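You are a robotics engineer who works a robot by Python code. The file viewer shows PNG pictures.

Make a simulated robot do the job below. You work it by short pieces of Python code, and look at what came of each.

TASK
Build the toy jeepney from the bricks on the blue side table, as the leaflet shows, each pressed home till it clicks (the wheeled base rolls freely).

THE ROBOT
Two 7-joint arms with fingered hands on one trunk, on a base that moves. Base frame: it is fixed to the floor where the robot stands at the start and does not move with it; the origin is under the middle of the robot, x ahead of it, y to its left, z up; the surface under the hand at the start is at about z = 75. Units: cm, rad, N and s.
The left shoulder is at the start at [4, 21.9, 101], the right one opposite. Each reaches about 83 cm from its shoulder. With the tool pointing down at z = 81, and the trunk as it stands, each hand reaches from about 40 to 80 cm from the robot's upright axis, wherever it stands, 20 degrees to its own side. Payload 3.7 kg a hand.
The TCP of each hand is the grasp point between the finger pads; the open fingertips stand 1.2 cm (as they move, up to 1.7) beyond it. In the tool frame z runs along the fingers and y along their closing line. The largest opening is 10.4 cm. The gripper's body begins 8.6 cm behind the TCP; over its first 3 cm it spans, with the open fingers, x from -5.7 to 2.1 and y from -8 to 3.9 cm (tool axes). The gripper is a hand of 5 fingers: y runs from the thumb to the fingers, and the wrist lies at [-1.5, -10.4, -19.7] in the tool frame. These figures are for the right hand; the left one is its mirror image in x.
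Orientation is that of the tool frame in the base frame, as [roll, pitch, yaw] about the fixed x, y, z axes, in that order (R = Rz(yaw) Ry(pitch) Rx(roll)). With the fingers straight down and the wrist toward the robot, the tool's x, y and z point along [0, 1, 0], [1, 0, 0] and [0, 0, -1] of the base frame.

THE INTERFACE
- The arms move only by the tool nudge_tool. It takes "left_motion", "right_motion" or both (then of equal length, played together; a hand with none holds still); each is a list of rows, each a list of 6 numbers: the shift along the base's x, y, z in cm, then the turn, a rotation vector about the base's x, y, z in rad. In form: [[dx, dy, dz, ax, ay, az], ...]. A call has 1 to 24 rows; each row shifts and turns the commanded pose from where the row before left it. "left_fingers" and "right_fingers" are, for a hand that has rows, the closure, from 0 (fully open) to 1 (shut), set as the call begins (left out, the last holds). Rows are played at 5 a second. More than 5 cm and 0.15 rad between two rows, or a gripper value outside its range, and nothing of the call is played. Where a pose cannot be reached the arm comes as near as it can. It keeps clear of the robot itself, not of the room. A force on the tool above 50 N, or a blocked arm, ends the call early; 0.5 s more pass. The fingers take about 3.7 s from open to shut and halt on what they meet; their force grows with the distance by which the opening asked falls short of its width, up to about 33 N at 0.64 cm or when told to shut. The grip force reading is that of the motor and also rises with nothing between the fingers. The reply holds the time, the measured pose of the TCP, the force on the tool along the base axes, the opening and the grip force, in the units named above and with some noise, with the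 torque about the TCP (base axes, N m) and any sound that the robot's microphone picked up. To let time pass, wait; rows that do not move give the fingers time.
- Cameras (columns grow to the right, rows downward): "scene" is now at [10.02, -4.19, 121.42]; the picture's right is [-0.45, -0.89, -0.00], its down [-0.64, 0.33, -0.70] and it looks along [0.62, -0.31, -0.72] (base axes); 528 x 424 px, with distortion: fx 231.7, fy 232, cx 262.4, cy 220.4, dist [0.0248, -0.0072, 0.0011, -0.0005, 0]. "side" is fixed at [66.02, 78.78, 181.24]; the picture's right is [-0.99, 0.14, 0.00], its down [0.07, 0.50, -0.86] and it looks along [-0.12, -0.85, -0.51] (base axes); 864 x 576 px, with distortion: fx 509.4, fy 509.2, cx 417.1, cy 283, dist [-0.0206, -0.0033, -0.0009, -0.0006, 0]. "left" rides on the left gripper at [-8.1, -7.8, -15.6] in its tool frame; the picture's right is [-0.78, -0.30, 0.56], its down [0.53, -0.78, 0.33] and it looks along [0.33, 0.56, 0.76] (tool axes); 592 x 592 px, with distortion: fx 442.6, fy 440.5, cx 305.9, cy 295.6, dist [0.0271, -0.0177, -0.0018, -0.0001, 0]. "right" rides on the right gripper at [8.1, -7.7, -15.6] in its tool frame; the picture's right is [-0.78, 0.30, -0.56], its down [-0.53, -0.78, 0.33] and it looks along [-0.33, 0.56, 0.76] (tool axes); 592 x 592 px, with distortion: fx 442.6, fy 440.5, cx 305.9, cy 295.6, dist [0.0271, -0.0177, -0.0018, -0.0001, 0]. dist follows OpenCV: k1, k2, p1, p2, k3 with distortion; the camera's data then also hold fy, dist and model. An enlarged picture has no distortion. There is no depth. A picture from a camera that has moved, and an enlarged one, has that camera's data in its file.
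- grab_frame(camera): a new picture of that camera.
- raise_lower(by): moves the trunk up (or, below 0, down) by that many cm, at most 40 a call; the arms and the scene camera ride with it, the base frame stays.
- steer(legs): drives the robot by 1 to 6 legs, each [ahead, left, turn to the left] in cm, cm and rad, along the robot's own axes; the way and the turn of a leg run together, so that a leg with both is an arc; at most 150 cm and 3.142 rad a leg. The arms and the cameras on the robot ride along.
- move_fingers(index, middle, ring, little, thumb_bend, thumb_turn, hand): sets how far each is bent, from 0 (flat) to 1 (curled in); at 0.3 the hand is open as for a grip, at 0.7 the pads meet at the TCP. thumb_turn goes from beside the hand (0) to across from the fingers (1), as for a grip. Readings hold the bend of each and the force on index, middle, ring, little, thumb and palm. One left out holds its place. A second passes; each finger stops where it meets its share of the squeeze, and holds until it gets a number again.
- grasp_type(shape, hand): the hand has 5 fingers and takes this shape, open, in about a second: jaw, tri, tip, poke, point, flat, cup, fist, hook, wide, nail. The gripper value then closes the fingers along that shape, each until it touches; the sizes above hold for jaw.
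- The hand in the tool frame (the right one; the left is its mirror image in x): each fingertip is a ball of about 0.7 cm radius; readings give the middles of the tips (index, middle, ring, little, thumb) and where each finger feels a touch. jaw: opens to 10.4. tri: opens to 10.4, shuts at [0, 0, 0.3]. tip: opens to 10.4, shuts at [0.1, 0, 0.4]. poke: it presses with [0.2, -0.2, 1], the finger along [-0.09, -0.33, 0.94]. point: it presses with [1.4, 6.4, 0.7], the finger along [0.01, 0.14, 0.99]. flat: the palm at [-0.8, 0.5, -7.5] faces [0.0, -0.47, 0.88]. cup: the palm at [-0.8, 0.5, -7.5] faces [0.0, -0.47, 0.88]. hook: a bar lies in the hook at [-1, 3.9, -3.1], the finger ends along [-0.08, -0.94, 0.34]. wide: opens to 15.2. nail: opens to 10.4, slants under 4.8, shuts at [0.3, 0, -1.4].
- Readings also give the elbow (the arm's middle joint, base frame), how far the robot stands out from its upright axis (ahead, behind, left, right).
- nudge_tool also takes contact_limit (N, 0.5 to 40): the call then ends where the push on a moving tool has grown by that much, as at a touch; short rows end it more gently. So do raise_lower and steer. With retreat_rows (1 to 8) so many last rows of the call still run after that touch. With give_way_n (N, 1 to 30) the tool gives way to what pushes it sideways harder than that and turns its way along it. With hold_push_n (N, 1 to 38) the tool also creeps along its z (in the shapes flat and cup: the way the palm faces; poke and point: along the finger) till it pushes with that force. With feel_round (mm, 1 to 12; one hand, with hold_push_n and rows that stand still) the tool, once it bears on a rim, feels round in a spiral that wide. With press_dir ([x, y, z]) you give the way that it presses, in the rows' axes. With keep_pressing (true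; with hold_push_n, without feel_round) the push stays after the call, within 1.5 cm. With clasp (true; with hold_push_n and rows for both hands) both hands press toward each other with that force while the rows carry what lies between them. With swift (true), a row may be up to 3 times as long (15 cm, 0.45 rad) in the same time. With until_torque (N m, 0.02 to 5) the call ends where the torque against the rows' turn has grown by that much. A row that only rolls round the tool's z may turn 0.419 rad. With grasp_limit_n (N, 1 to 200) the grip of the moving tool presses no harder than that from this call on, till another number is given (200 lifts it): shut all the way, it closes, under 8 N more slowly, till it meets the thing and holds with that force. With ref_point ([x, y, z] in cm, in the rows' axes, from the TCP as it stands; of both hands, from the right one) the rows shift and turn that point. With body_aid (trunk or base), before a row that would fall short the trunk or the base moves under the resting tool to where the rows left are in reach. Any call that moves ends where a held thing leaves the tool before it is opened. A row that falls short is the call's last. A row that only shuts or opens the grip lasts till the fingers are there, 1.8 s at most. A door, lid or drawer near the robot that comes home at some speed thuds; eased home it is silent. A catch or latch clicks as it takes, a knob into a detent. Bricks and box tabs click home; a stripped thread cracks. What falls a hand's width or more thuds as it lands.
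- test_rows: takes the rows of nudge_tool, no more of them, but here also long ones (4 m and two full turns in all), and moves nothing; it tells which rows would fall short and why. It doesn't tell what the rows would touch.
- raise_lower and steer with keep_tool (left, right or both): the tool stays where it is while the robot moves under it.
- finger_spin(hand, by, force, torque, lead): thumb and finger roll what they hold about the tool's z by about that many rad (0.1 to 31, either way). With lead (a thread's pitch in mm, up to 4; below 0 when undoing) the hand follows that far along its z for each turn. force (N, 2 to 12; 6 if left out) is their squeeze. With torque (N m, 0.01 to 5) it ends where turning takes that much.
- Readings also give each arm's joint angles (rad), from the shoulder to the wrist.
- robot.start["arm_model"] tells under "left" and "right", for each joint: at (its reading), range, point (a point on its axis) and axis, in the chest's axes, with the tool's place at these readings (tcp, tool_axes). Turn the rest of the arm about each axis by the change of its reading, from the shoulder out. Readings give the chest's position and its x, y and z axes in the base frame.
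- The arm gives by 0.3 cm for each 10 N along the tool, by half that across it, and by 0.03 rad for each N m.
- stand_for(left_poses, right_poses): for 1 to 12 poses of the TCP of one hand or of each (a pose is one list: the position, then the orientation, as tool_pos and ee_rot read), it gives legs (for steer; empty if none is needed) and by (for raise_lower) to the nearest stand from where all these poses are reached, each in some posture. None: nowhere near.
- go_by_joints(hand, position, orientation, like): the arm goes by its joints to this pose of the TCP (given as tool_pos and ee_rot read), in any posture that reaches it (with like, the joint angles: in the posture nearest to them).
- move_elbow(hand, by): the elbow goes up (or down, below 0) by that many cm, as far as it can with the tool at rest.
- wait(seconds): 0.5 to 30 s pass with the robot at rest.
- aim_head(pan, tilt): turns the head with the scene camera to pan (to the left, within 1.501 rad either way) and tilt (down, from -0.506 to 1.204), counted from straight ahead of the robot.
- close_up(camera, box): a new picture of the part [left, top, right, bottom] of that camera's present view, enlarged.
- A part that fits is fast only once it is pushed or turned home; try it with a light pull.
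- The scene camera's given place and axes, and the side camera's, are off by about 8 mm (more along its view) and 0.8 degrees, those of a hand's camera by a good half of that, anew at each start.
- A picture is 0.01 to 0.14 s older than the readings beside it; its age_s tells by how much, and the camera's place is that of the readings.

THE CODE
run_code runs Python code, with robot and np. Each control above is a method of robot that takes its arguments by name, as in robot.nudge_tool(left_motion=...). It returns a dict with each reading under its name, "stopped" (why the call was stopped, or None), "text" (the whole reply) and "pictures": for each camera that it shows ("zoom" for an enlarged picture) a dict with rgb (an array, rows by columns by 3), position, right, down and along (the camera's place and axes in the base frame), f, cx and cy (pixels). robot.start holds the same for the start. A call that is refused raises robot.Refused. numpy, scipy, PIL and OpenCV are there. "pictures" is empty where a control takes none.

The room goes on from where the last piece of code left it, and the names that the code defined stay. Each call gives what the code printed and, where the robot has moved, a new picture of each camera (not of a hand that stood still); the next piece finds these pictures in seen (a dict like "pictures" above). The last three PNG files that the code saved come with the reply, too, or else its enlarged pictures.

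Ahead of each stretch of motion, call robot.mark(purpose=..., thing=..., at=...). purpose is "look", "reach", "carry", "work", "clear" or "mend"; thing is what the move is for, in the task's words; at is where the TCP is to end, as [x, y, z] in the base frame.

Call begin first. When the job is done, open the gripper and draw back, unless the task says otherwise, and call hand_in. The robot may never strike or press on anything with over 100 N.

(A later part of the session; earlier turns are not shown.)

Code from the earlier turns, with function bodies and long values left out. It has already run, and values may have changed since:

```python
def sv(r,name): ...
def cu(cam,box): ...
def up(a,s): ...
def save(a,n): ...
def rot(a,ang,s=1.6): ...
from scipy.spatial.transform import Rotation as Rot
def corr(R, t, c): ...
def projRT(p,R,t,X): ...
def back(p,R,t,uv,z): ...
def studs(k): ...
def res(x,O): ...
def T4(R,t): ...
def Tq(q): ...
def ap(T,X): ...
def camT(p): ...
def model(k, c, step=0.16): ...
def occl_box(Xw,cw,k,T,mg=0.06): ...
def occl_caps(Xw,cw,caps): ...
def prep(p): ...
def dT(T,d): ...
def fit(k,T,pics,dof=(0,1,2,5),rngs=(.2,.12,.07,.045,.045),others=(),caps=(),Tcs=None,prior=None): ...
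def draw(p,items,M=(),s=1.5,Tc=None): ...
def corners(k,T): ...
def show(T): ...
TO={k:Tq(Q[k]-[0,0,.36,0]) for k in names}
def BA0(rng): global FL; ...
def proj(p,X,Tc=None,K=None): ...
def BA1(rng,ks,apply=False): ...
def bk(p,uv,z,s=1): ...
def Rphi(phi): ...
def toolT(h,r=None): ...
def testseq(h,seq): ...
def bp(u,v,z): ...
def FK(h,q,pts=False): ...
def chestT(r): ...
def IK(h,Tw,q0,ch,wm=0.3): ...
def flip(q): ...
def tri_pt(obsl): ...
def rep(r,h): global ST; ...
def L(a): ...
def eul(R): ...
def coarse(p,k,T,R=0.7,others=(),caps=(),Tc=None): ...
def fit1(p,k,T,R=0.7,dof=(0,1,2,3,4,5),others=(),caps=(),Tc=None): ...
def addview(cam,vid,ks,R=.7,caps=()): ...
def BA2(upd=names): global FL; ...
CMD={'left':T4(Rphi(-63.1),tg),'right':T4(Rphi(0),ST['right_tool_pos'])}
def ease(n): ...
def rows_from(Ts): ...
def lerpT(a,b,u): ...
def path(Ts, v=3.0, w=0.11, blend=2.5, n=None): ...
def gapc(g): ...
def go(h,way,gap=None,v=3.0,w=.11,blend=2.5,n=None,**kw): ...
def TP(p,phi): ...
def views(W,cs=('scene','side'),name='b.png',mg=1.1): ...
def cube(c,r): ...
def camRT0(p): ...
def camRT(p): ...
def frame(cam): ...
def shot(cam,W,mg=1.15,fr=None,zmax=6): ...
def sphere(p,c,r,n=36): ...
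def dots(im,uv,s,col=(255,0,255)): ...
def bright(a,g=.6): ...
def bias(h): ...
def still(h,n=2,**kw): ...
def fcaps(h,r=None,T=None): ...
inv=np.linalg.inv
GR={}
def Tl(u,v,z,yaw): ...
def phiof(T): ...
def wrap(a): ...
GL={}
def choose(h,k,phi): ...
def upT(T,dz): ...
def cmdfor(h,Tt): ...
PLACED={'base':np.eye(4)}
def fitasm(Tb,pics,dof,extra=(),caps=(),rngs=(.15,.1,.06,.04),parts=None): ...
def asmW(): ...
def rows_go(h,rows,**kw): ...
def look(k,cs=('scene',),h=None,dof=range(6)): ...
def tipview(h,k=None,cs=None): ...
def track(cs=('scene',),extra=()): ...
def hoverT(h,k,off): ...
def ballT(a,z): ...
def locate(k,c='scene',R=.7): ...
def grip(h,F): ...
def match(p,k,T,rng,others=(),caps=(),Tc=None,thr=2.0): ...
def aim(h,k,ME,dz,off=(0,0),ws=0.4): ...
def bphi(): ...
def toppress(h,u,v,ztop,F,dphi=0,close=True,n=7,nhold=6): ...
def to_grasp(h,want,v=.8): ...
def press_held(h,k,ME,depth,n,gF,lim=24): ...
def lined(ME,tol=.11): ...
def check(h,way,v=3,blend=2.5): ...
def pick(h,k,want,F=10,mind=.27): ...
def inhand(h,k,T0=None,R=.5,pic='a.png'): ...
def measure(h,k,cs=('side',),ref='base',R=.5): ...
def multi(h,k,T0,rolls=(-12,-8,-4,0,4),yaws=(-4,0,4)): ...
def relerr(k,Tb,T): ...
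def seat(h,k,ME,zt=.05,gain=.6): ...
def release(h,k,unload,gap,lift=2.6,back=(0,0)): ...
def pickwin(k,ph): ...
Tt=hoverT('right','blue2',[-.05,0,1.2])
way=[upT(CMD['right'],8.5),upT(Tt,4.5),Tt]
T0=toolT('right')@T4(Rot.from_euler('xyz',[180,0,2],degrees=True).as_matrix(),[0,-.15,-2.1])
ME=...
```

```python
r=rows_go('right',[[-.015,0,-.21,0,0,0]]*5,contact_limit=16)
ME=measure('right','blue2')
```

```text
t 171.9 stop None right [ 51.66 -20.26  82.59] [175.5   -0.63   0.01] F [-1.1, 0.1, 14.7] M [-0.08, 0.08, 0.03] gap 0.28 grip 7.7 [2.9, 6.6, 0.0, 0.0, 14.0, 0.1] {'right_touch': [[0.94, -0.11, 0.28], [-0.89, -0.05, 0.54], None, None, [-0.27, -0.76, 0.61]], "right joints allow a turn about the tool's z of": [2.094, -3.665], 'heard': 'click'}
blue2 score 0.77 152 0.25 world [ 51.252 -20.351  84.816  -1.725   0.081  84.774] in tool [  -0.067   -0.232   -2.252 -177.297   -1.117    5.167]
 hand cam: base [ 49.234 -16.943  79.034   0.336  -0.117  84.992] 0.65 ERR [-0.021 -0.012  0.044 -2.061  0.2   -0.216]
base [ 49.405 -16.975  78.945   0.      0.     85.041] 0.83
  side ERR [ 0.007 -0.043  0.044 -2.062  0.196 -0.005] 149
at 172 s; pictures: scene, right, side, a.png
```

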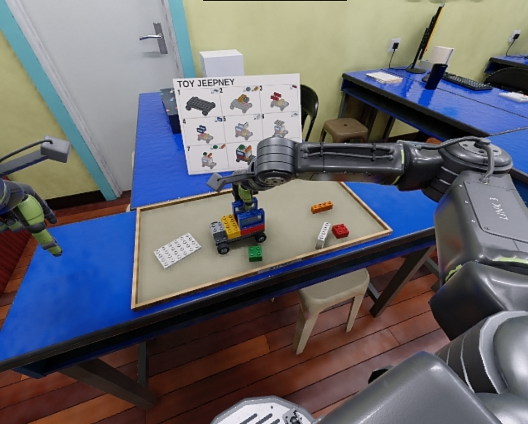

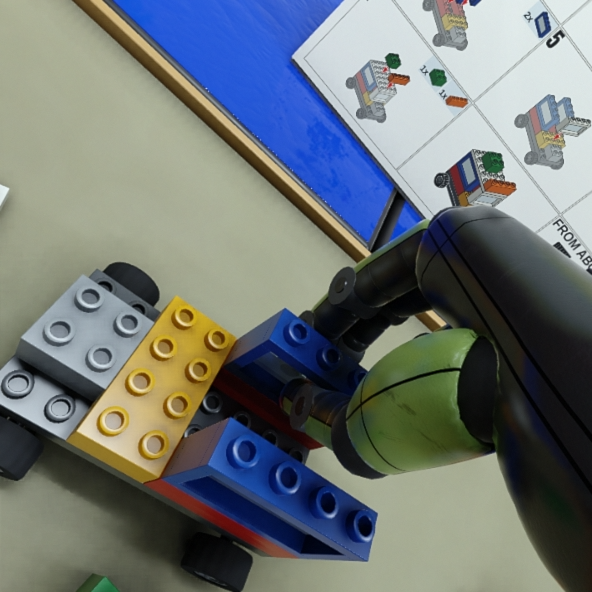

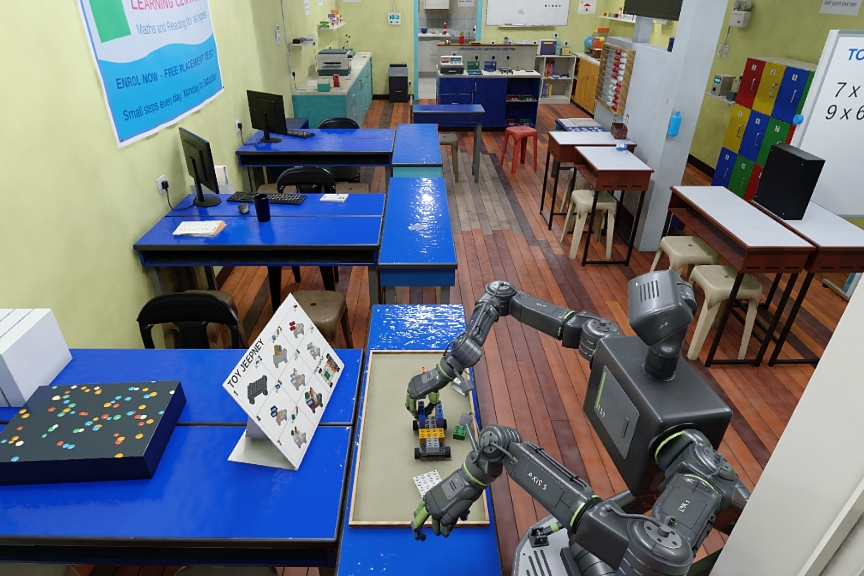

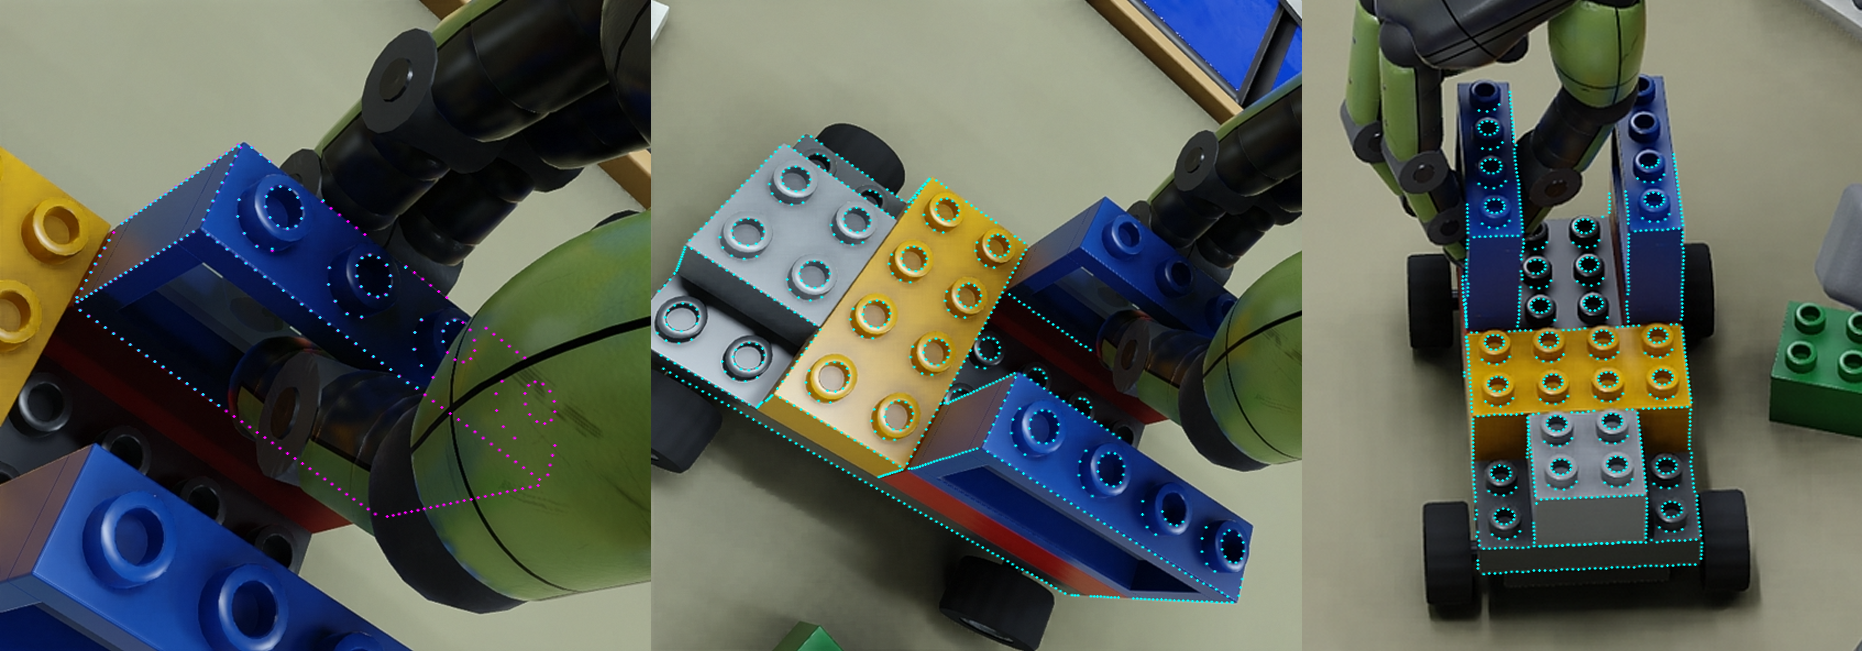

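```python
u=TO['base'][:3,0]
r=rows_go('right',[np.r_[.035,0,-.12,u*np.radians(1.2)]]*2)
ME=measure('right','blue2',cs=())
robot.mark(purpose='clear',thing='blue window brick',at=L(toolT('right')[:3,3]+[0,0,4.5]))
r=rows_go('right',[[.02,0,.42,0,0,0]]*3)
r=rows_go('right',[np.r_[.02,0,0,u*np.radians(1.0)+[0,0,-np.radians(1.0)]]]*4+[[0]*6],right_fingers=gapc(2.3)); print(r['right_fingertips'])
ME=measure('right','blue2')
print(ap(inv(ME['hand'][1]),ap(toolT('right'),np.array(r['right_fingertips'])[[0,1,4]])))
```

```text
t 172.7 stop None right [ 51.82 -20.32  82.43] [177.73  -0.57   0.01] F [-3.4, -0.1, 18.5] M [-0.07, 0.15, -0.01] gap 0.32 grip 8.4 [2.5, 5.9, 0.0, 0.0, 18.5, 0.0] {'right_touch': [[0.87, -0.19, 0.26], [-0.92, -0.12, 0.6], None, None, [-0.26, -0.78, 0.63]], "right joints allow a turn about the tool's z of": [2.269, -3.491]}
blue2 score 0.78 145 0.23 world [ 51.456 -20.416  84.695  -0.059   0.251  84.648] in tool [  -0.073   -0.274   -2.279 -177.853   -1.032    5.328]
 hand cam: base [ 49.33  -17.011  78.927   0.56    0.027  84.879] 0.8 ERR [-0.019 -0.006  0.031 -0.618  0.223 -0.233]
t 173.7 stop None right [ 51.74 -20.35  82.61] [178.42  -0.57  -0.05] F [-0.6, 0.2, -1.9] M [-0.01, -0.01, 0.0] gap 0.28 grip 7.7 [2.3, 3.4, 0.0, 0.0, 6.1, 0.0] {'right_touch': [[0.94, -0.07, 0.29], [-0.86, -0.19, 0.31], None, None, [0.01, -0.49, -0.21]], "right joints allow a turn about the tool's z of": [2.269, -3.491]}
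t 175.2 stop None right [ 52.04 -20.27  82.72] [-177.67   -1.03   -4.11] F [0.3, 0.0, 0.3] M [0.01, -0.02, 0.02] gap 2.41 grip 0.1 [0.0, 0.0, 0.1, 0.1, 0.0, 0.0] {"right joints allow a turn about the tool's z of": [2.443, -3.316]}
[[0.87, 1.84, 0.43], [-0.77, 1.93, 0.43], [-2.55, -0.66, -5.76], [-3.61, -0.97, -6.3], [-0.06, -2.01, 0.28]]
blue2 score 0.29 163 0.23 world [ 51.55  -20.476  84.826  -0.032   0.141  84.882] in tool [ -0.203  -0.559  -2.089 177.624  -1.13    1.051]
 hand cam: base [ 49.411 -17.068  79.085   0.355   0.091  85.161] 0.84 ERR [-0.028 -0.009 -0.01  -0.386  0.049 -0.279]
base [ 49.411 -17.183  78.945   0.      0.     85.245] 0.85
  side ERR [-0.017 -0.013 -0.01  -0.386  0.049 -0.229] 206
[[ 1.166 -2.274 -2.593]
 [-0.472 -2.392 -2.63 ]
 [ 0.163  1.55  -2.304]]
at 175 s; pictures: scene, right, side, a.png
```

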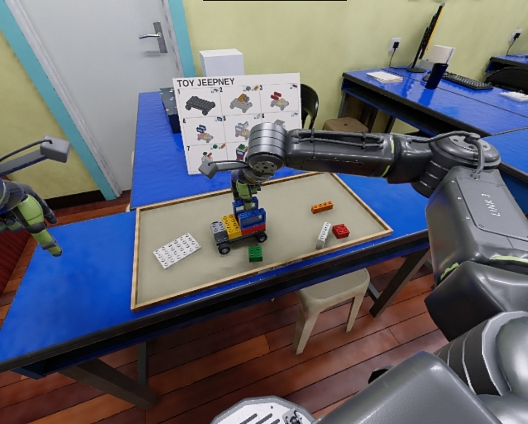

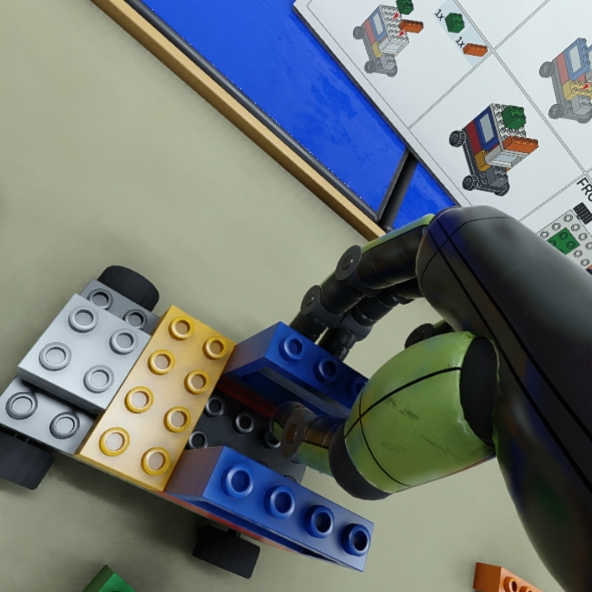

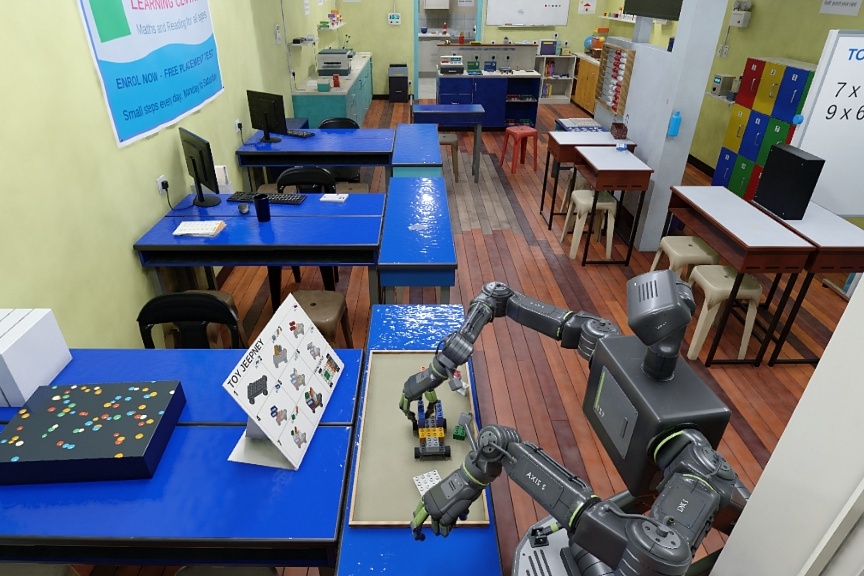

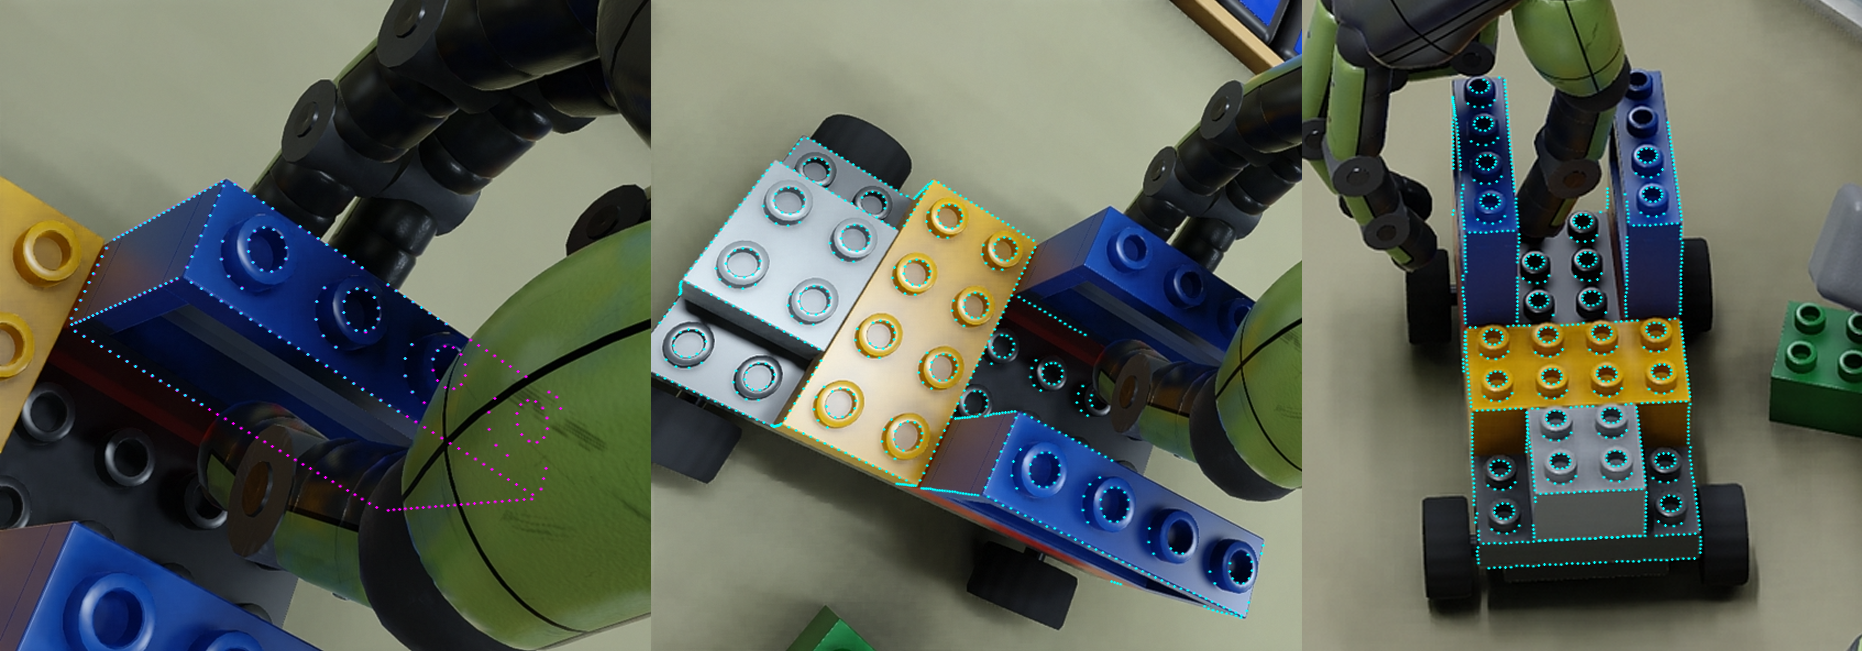

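```python
PLACED['blue2']=GL['blue2']; v_=TO['base'][:3,1]
r=rows_go('right',[np.r_[v_*.2+[0,0,.3],0,0,0],np.r_[v_*.2+[0,0,.6],0,0,0],[0,0,1.0,0,0,0],[0,0,1.2,0,0,0],[0,0,1.3,0,0,0]])
Tg=TO['white']; ph=show(Tg)[5]-90
robot.mark(purpose='reach',thing='white windscreen brick',at=L(Tg[:3,3]-[0,0,1.95]))
Th=TP(Tg[:3,3]+Rphi(ph)@[0,.12,-2.2],ph)
way=[upT(CMD['right'],1.5),upT(Th,6),Th]
if check('right',way):
    r=go('right',way,gap=2.7,v=2.8,blend=2.3)
    T,p,m=inhand('right','white',Tg)
    look('blue2',('scene','side'),dof=(2,3,4))
```

```text
t 176.6 stop None right [ 51.54 -20.24  87.12] [-177.67   -1.03   -4.11] F [-0.2, -0.3, 0.6] M [-0.02, -0.03, 0.0] gap 2.42 grip 0.1 [0.1, 0.0, 0.0, 0.0, 0.0, 0.1] {"right joints allow a turn about the tool's z of": [2.443, -2.793]}
every row is in reach
t 180.0 stop None right [ 37.93 -35.35  81.67] [179.91   0.11  36.28] F [0.4, 0.0, 0.0] M [-0.02, 0.01, -0.01] gap 2.48 grip 0.0 [0.0, 0.1, 0.0, 0.1, 0.0, 0.0] {"right joints allow a turn about the tool's z of": [2.618, -3.142]}
white score 0.76 209 0.17 world [ 37.78  -35.404  79.65   -0.302   0.065 126.282] in tool [  0.05   -0.156   2.02  179.789   0.05   -0.002]
  scene base [ 49.4   -17.172  78.945   0.      0.     85.322] ERR [-0.011 -0.027 -0.012 -0.399  0.164  0.   ] 206
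  side base [ 49.411 -17.183  78.945   0.      0.     85.272] ERR [-0.001 -0.001  0.006 -0.017  0.011 -0.   ] 224
at 180 s; pictures: scene, right, side, a.png, b.png
```

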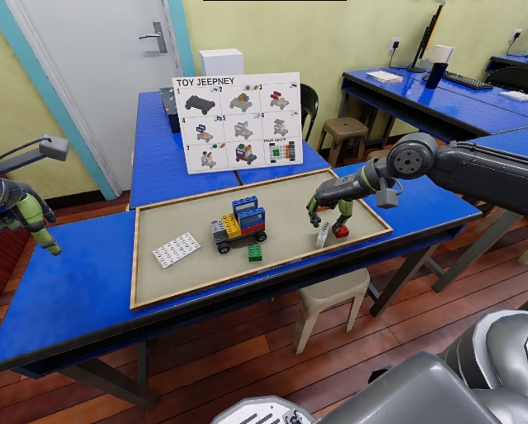

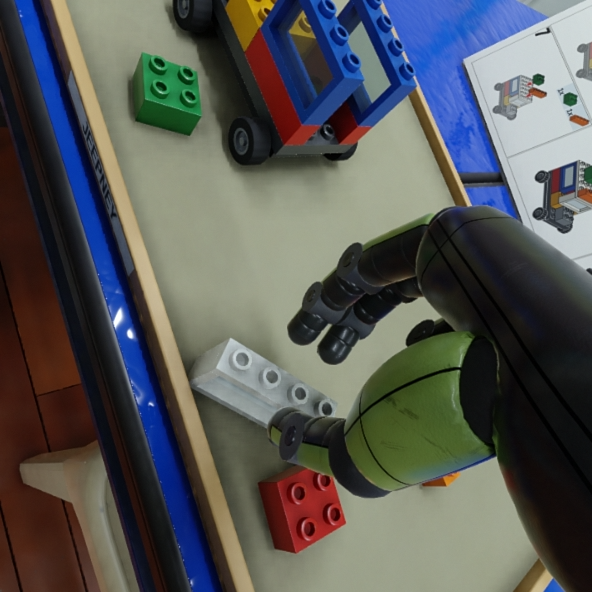

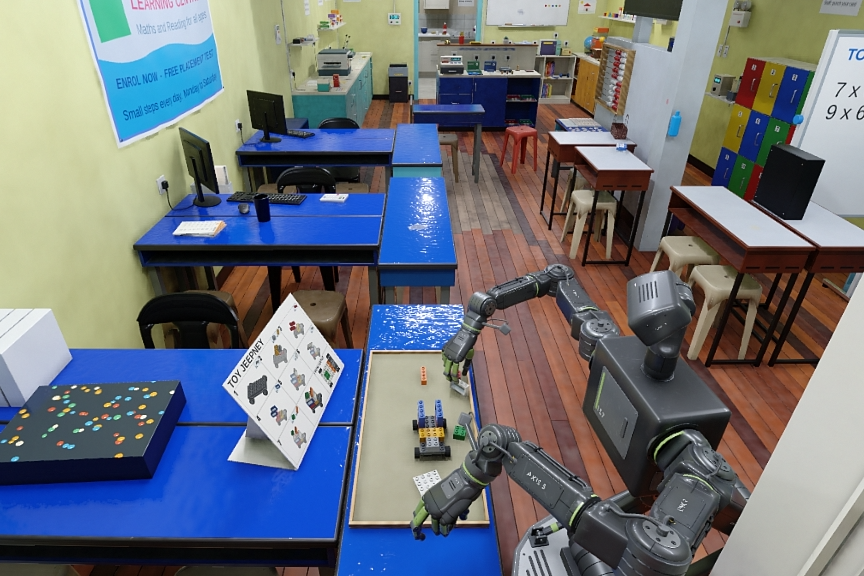

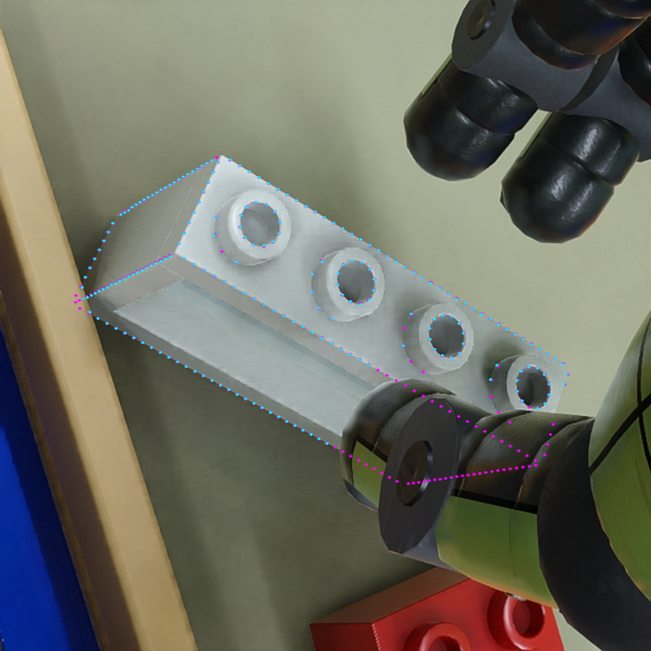

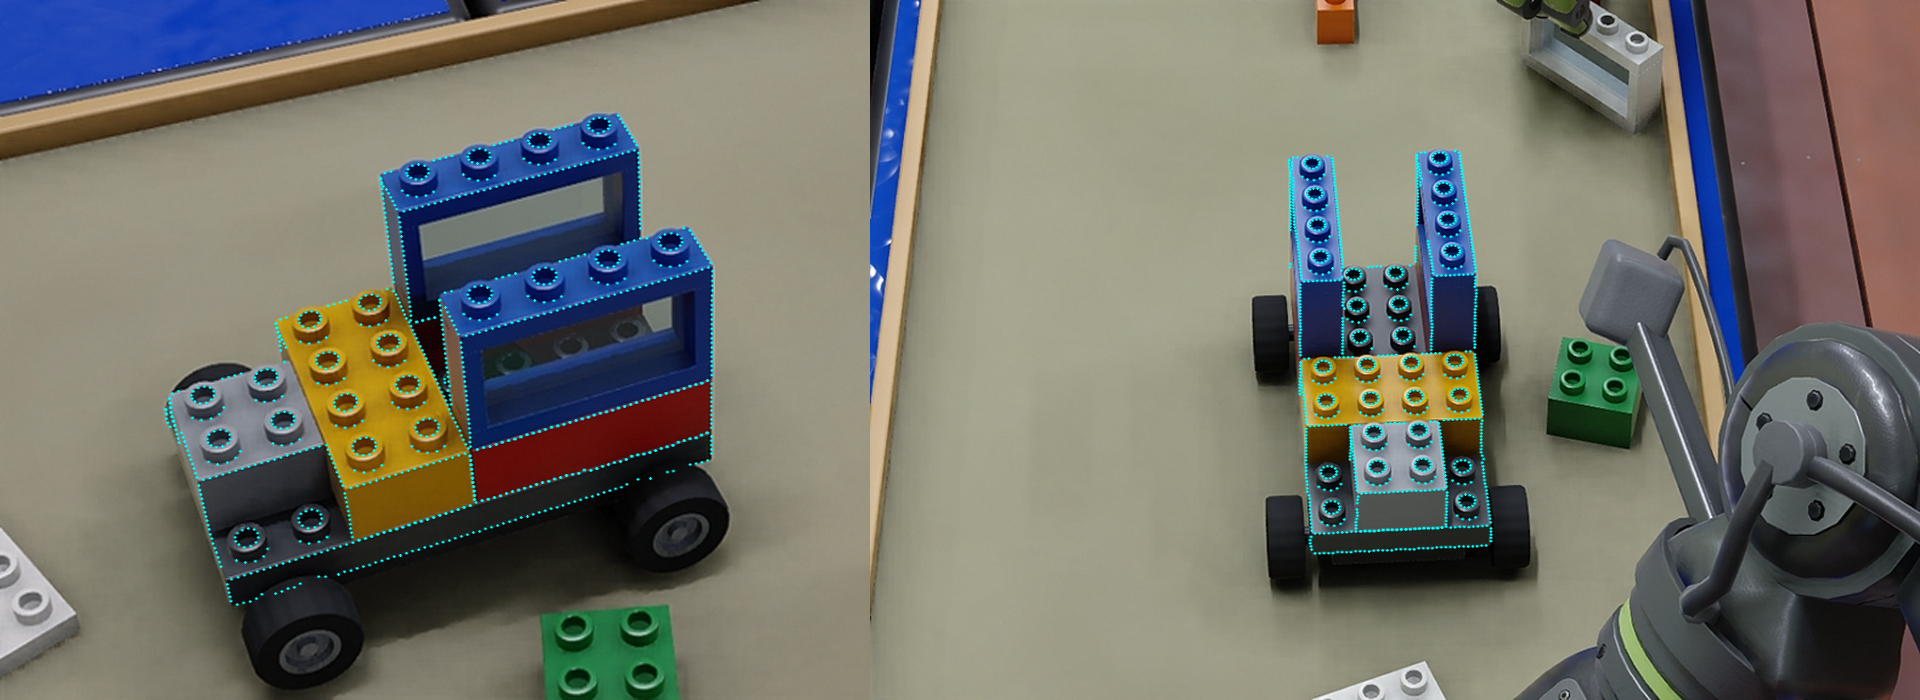

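```python
def pickwin(k,ph):
    h='right'; T=toolT(h)@GR[h]
    Tt=cmdfor(h,TP(T[:3,3]-Rphi(ph)@np.array([0,-.08,-1.98]),ph)); dz=CMD[h][2,3]-Tt[2,3]
    r=go(h,[upT(Tt,dz-.6),Tt],v=1.0,blend=.3,contact_limit=4); assert not r['stopped']
    T,p,m=inhand(h,k,T,pic=None); g=GR[h][:3,3]
    assert -2.15<g[2]<-1.8 and abs(g[1]+.12)<.25,g
    r=grip(h,8); T,p,m=multi(h,k,upT(T,.1),(-3,0,2,4),(-7,-4.5,-2,1,4,7))
pickwin('white',36.3)
```

```text
t 182.0 stop None right [ 37.79 -35.5   77.58] [-179.97    0.11   36.28] F [0.8, 0.0, 0.5] M [0.01, 0.0, -0.02] gap 2.48 grip 0.1 [0.1, 0.0, 0.1, 0.0, 0.0, 0.1] {"right joints allow a turn about the tool's z of": [2.618, -3.142]}
white score 0.62 164 0.17 world [ 37.645 -35.607  79.641  -0.317   0.207 126.107] in tool [ -0.004  -0.182  -2.061 179.649  -0.092   0.173]
t 183.3 stop None right [ 37.78 -35.51  77.62] [-179.97    0.11   36.28] F [-0.9, 0.0, -0.2] M [-0.02, 0.03, -0.02] gap 0.0 grip 8.4 [1.5, 1.9, 0.1, 0.1, 3.4, 0.0] {'left_mean force': [0.1, -0.04, 0.15], 'right_mean force': [0.04, 0.05, 0.14], 'right_touch': [[0.85, 0.2, 0.31], [-0.85, 0.12, 0.42], None, None, [0.0, -0.12, 0.08]], "right joints allow a turn about the tool's z of": [2.618, -3.142]}
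white score 0.54 154 0.2 world [ 37.831 -35.504  79.698   3.599   0.334 127.19 ] in tool [  -0.03     0.043   -2.078 -176.437   -0.22    -0.91 ]
at 183 s; pictures: scene, right, side, a.png
```

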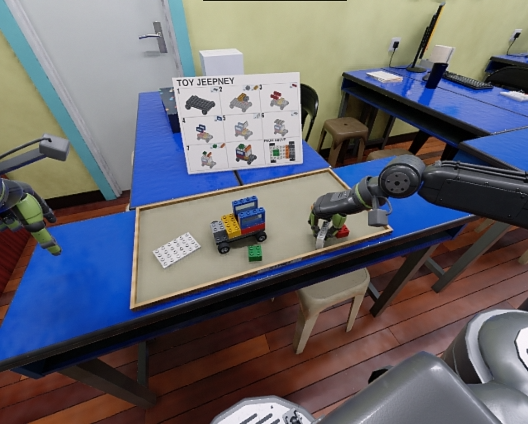

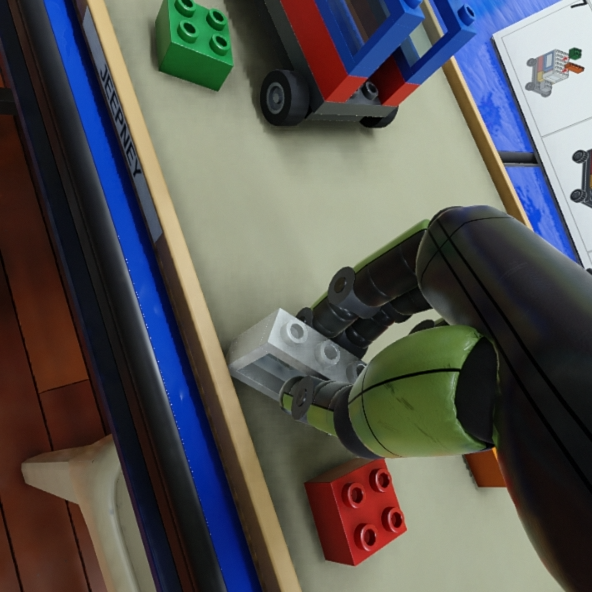

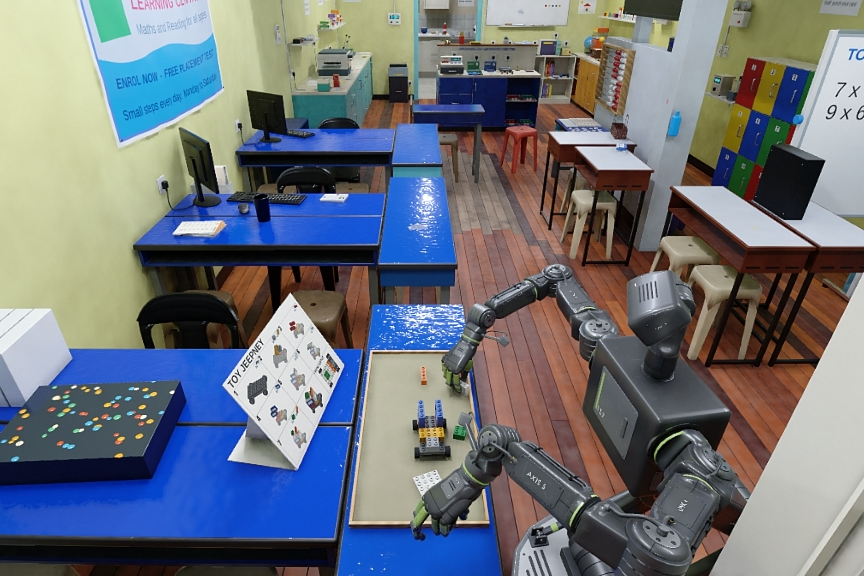

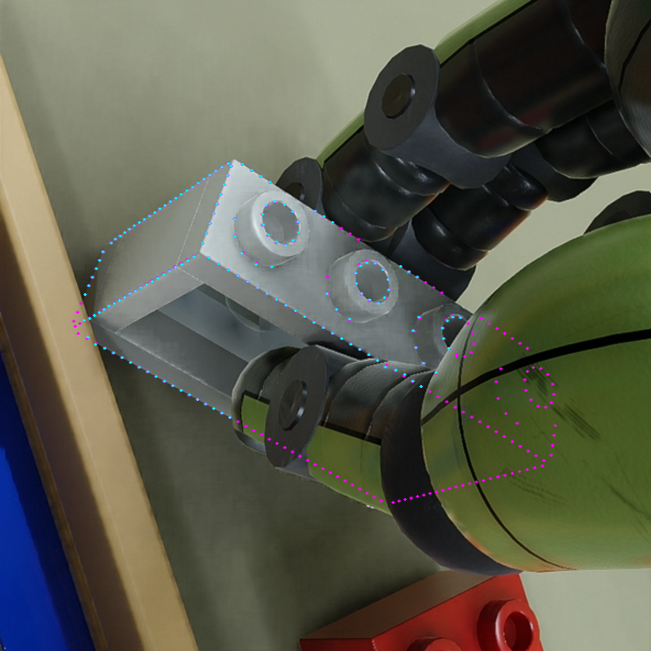

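```python
choose('right','white',85)
Tt=hoverT('right','white',[.1,0,1.4]); print(show(Tt))
robot.mark(purpose='carry',thing='white windscreen brick',at=L(hoverT('right','white',[0,0,0])[:3,3]))
way=[upT(CMD['right'],11),upT(Tt,5.2),Tt]
if check('right',way):
    r=go('right',way,v=2.5,blend=2.2)
    T,p,m=multi('right','white',toolT('right')@GR['right'],(-2,0,2),(-4,-2,0,2,4))
    ME=measure('right','white',cs=('scene','side'))
```

```text
[ 49.521 -14.544  84.198 176.496  -0.491 174.658]
every row is in reach
t 187.6 stop None right [ 49.56 -14.37  83.97] [176.41  -0.46  84.35] F [-1.3, 0.2, 0.0] M [0.01, 0.0, 0.01] gap 0.0 grip 8.3 [3.3, 4.1, 0.0, 0.1, 7.3, 0.1] {'right_touch': [[0.91, 0.2, 0.31], [-0.89, 0.09, 0.34], None, None, [-0.01, -0.04, 0.14]], "right joints allow a turn about the tool's z of": [3.84, -2.269]}
white score 0.47 153 0.25 world [ 49.635 -14.357  86.144   0.855  -1.068 172.684] in tool [  -0.056    0.156   -2.169 -175.573    0.505    1.701]
white score 0.55 152 0.26 world [ 49.634 -14.358  86.145   0.852  -1.063 172.672] in tool [  -0.056    0.155   -2.17  -175.577    0.498    1.713]
 hand cam: base [ 49.408 -17.085  78.894   0.454  -0.156  85.251] 0.83 ERR [ 0.291  0.101  1.484  0.624  0.973 -2.576]
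base [ 49.407 -17.178  78.945   0.      0.     85.228] 0.75
  scene ERR [ 0.298  0.07   1.484  0.622  0.974 -2.382] 172
base [ 49.41  -17.181  78.945   0.      0.     85.236] 0.81
  side ERR [ 0.314  0.07   1.484  0.622  0.974 -2.389] 156
at 188 s; pictures: scene, right, side, a.png
```

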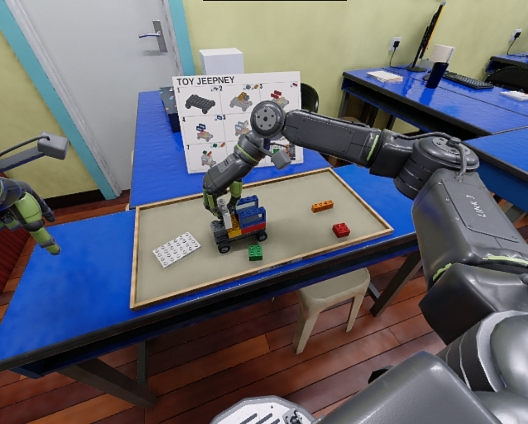

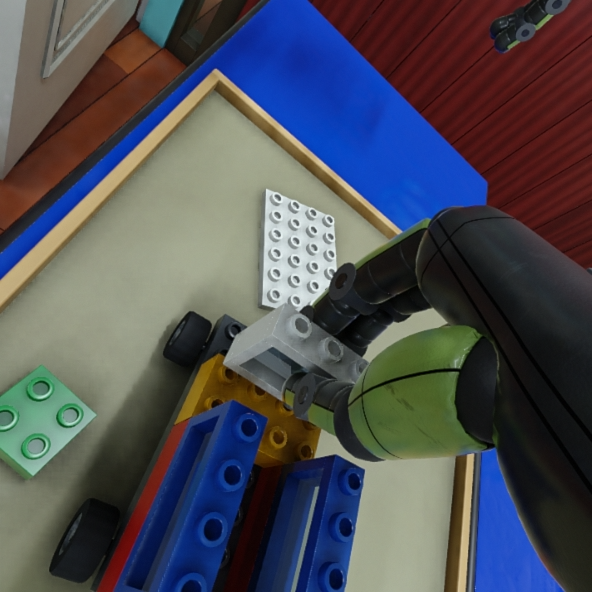

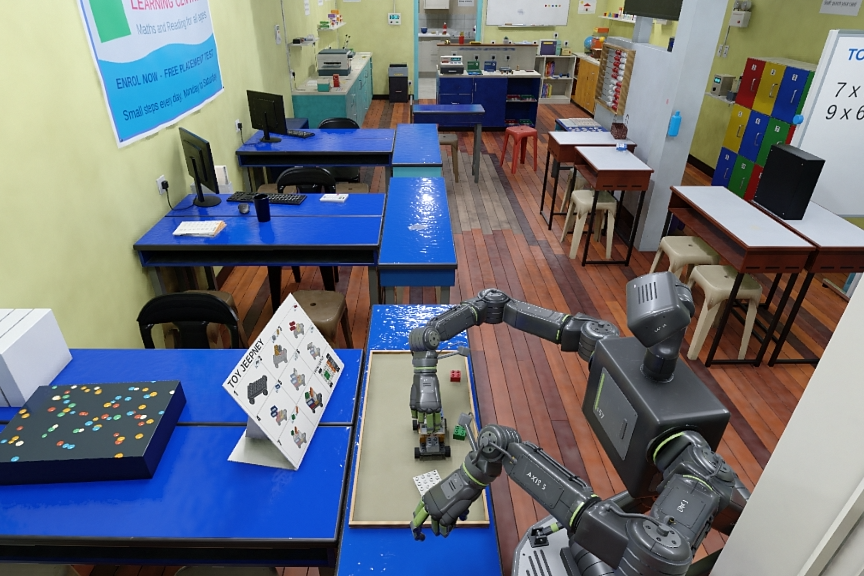

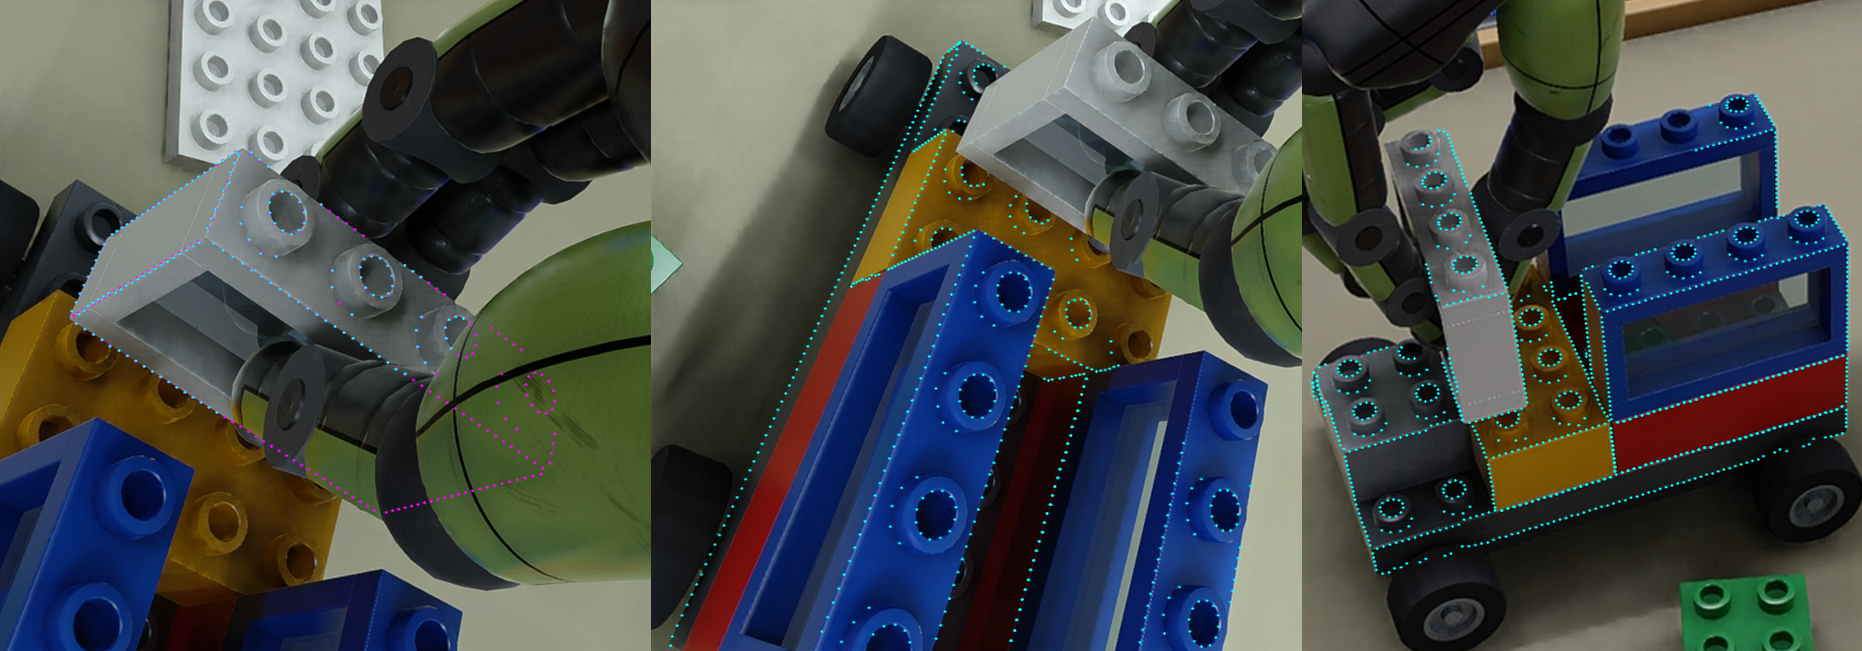

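```python
r=go('right',[aim('right','white',ME,.55)],n=3,contact_limit=4)
ME=measure('right','white',cs=('scene','side'))
if lined(ME,.13):
    r=seat('right','white',ME); ME=measure('right','white',cs=('scene','side'))
```

```text
t 188.7 stop None right [ 49.58 -14.87  83.13] [175.33   0.4   86.99] F [0.3, 0.3, -0.5] M [0.0, 0.04, -0.02] gap 0.0 grip 7.0 [3.3, 4.0, 0.0, 0.0, 7.3, 0.0] {'right_touch': [[0.99, 0.25, 0.32], [-0.88, 0.15, 0.28], None, None, [0.04, -0.09, 0.06]], "right joints allow a turn about the tool's z of": [4.014, -2.269]}
white score 0.64 139 0.23 world [ 49.637 -14.871  85.277  -0.292  -0.362 175.559] in tool [  -0.072    0.177   -2.139 -175.608    0.644    1.485]
 hand cam: base [ 49.356 -17.237  78.945   0.393  -0.121  85.202] 0.82 ERR [ 0.006 -0.04   0.568 -0.029 -0.168  0.356]
base [ 49.407 -17.183  78.945   0.      0.     85.259] 0.75
  scene ERR [-0.017 -0.067  0.568 -0.03  -0.168  0.224] 161
base [ 49.418 -17.181  78.945   0.      0.     85.37 ] 0.81
  side ERR [-0.011 -0.041  0.568 -0.03  -0.168  0.163] 172
t 189.4 stop None right [ 49.55 -14.9   83.03] [175.27   0.52  86.93] F [0.5, 0.6, 4.8] M [-0.02, 0.03, -0.03] gap 0.0 grip 8.1 [3.8, 5.6, 0.0, 0.1, 8.8, 0.0] {'right_touch': [[0.95, 0.23, 0.34], [-0.87, 0.26, 0.54], None, None, [0.01, -0.23, 0.09]], "right joints allow a turn about the tool's z of": [3.84, -2.269]}
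white score 0.62 139 0.29 world [ 49.59  -14.954  85.229  -1.603  -0.084 175.469] in tool [  -0.063    0.13    -2.195 -176.859    0.477    1.505]
 hand cam: base [ 49.385 -17.177  79.047   0.435  -0.046  85.124] 0.76 ERR [-0.058  0.008  0.422 -0.346 -1.555  0.349]
base [ 49.409 -17.08   78.945   0.      0.     85.276] 0.75
  scene ERR [-0.071 -0.021  0.422 -0.348 -1.555  0.195] 165
base [ 49.446 -17.082  78.945   0.      0.     85.581] 0.82
  side ERR [-0.062  0.013  0.422 -0.351 -1.554 -0.01 ] 168
at 190 s; pictures: scene, right, side, a.png
```

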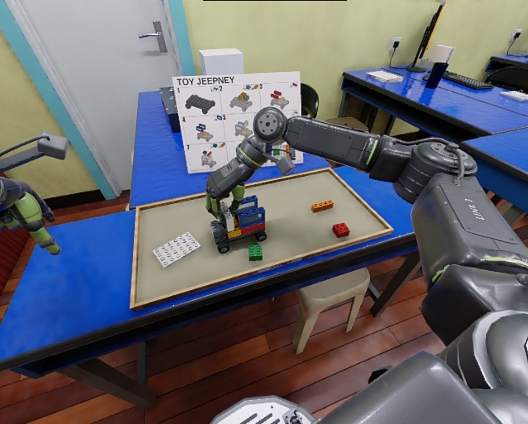

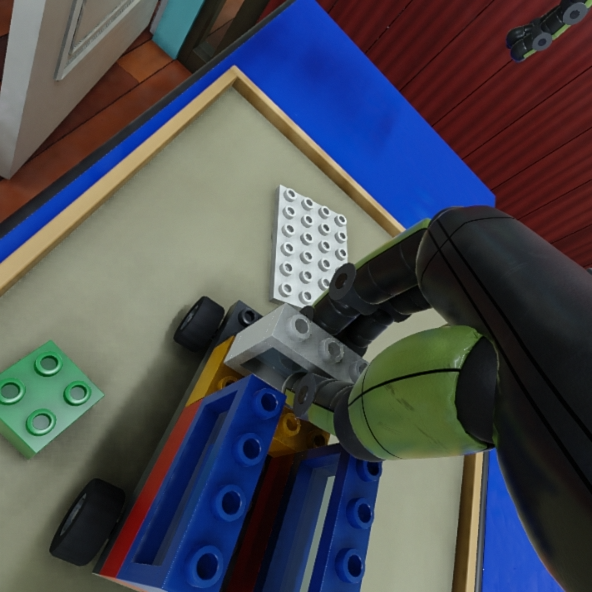

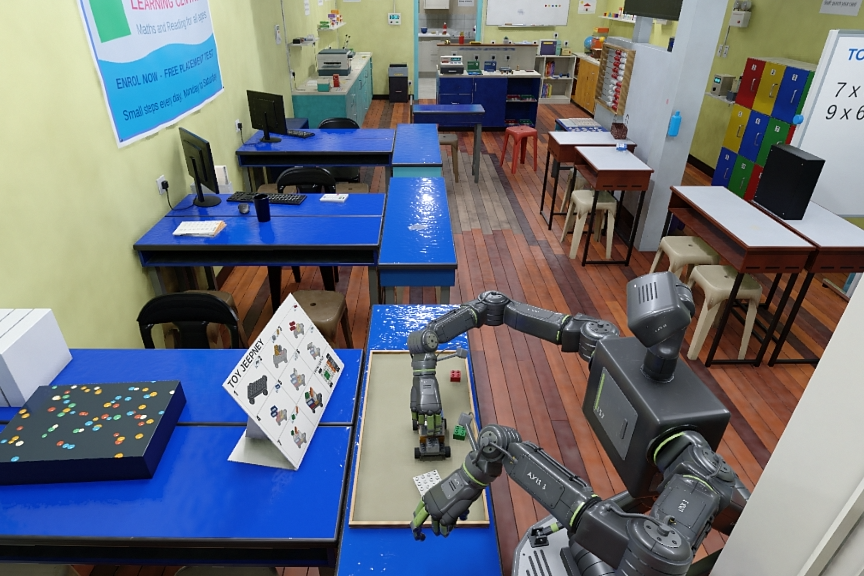

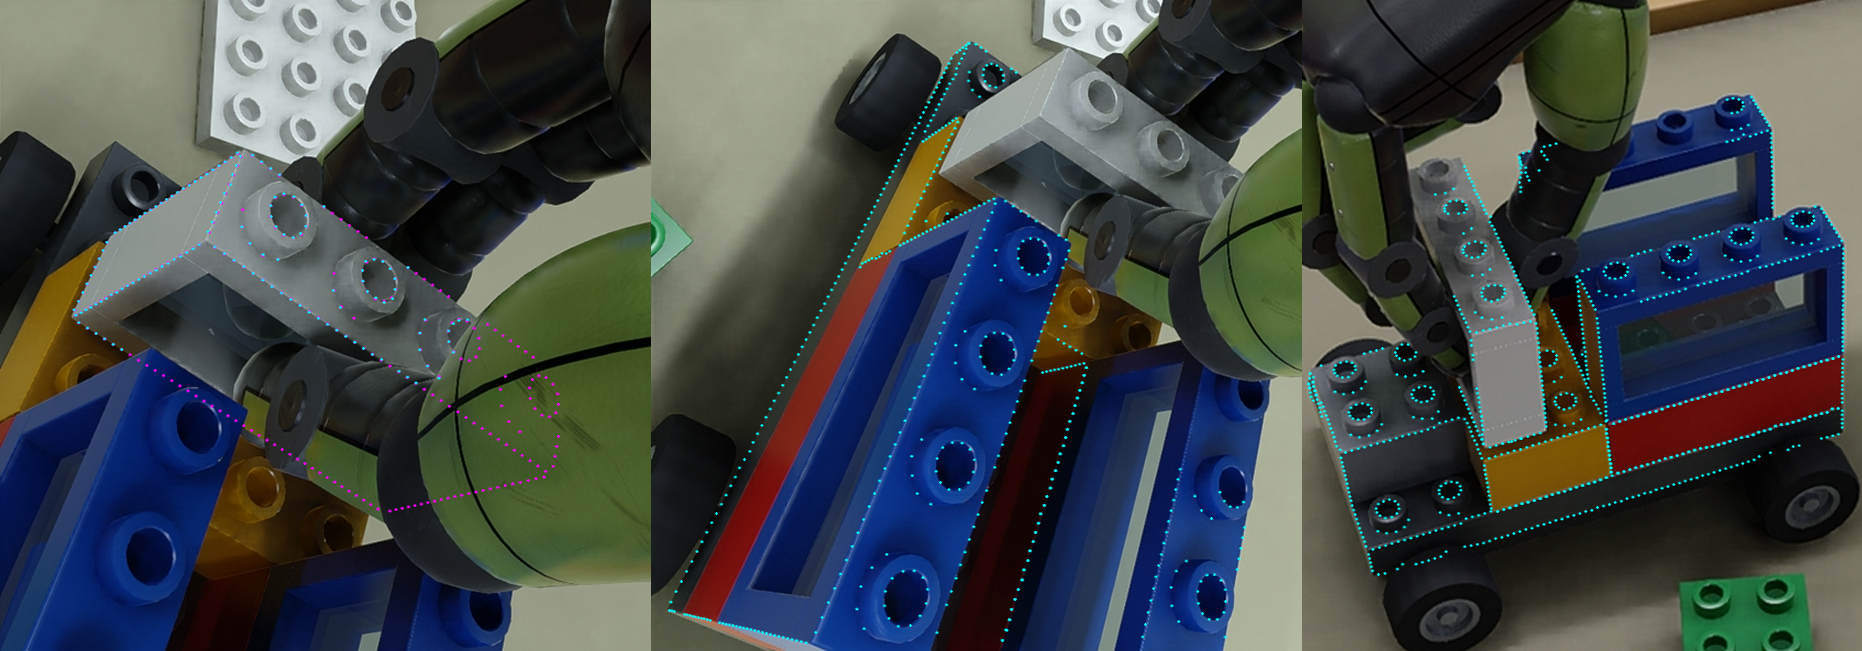

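```python
u=TO['base'][:3,0]
r=rows_go('right',[[0,0,.22,0,0,0],[0,0,.2,0,0,0],np.r_[u*.05,0,0,-.002]])
ME=measure('right','white',cs=('scene','side'))
```

```text
t 190.3 stop None right [ 49.45 -14.79  83.11] [175.38   0.34  86.93] F [0.5, -0.7, 0.0] M [-0.03, 0.04, 0.01] gap 0.0 grip 7.9 [3.5, 4.4, 0.0, 0.0, 7.8, 0.0] {'right_touch': [[0.87, 0.17, 0.23], [-0.75, 0.07, 0.38], None, None, [-0.01, -0.13, 0.12]], "right joints allow a turn about the tool's z of": [3.84, -2.269]}
white score 0.6 141 0.28 world [ 49.505 -14.809  85.28   -0.526  -0.468 175.111] in tool [  -0.069    0.158   -2.163 -175.9      0.662    1.878]
 hand cam: base [ 49.424 -17.119  79.553  -0.99   -0.217  85.196] 0.67 ERR [-0.049  0.111 -0.04   1.457 -0.309 -0.09 ]
base [ 49.401 -17.167  78.945   0.      0.     85.268] 0.73
  scene ERR [-0.121 -0.016 -0.04   1.454 -0.323 -1.182] 111
base [ 49.429 -17.177  78.945   0.      0.     85.477] 0.79
  side ERR [ 0.041  0.074 -0.04   1.457 -0.306  0.174] 122
at 190 s; pictures: scene, side, a.png
```

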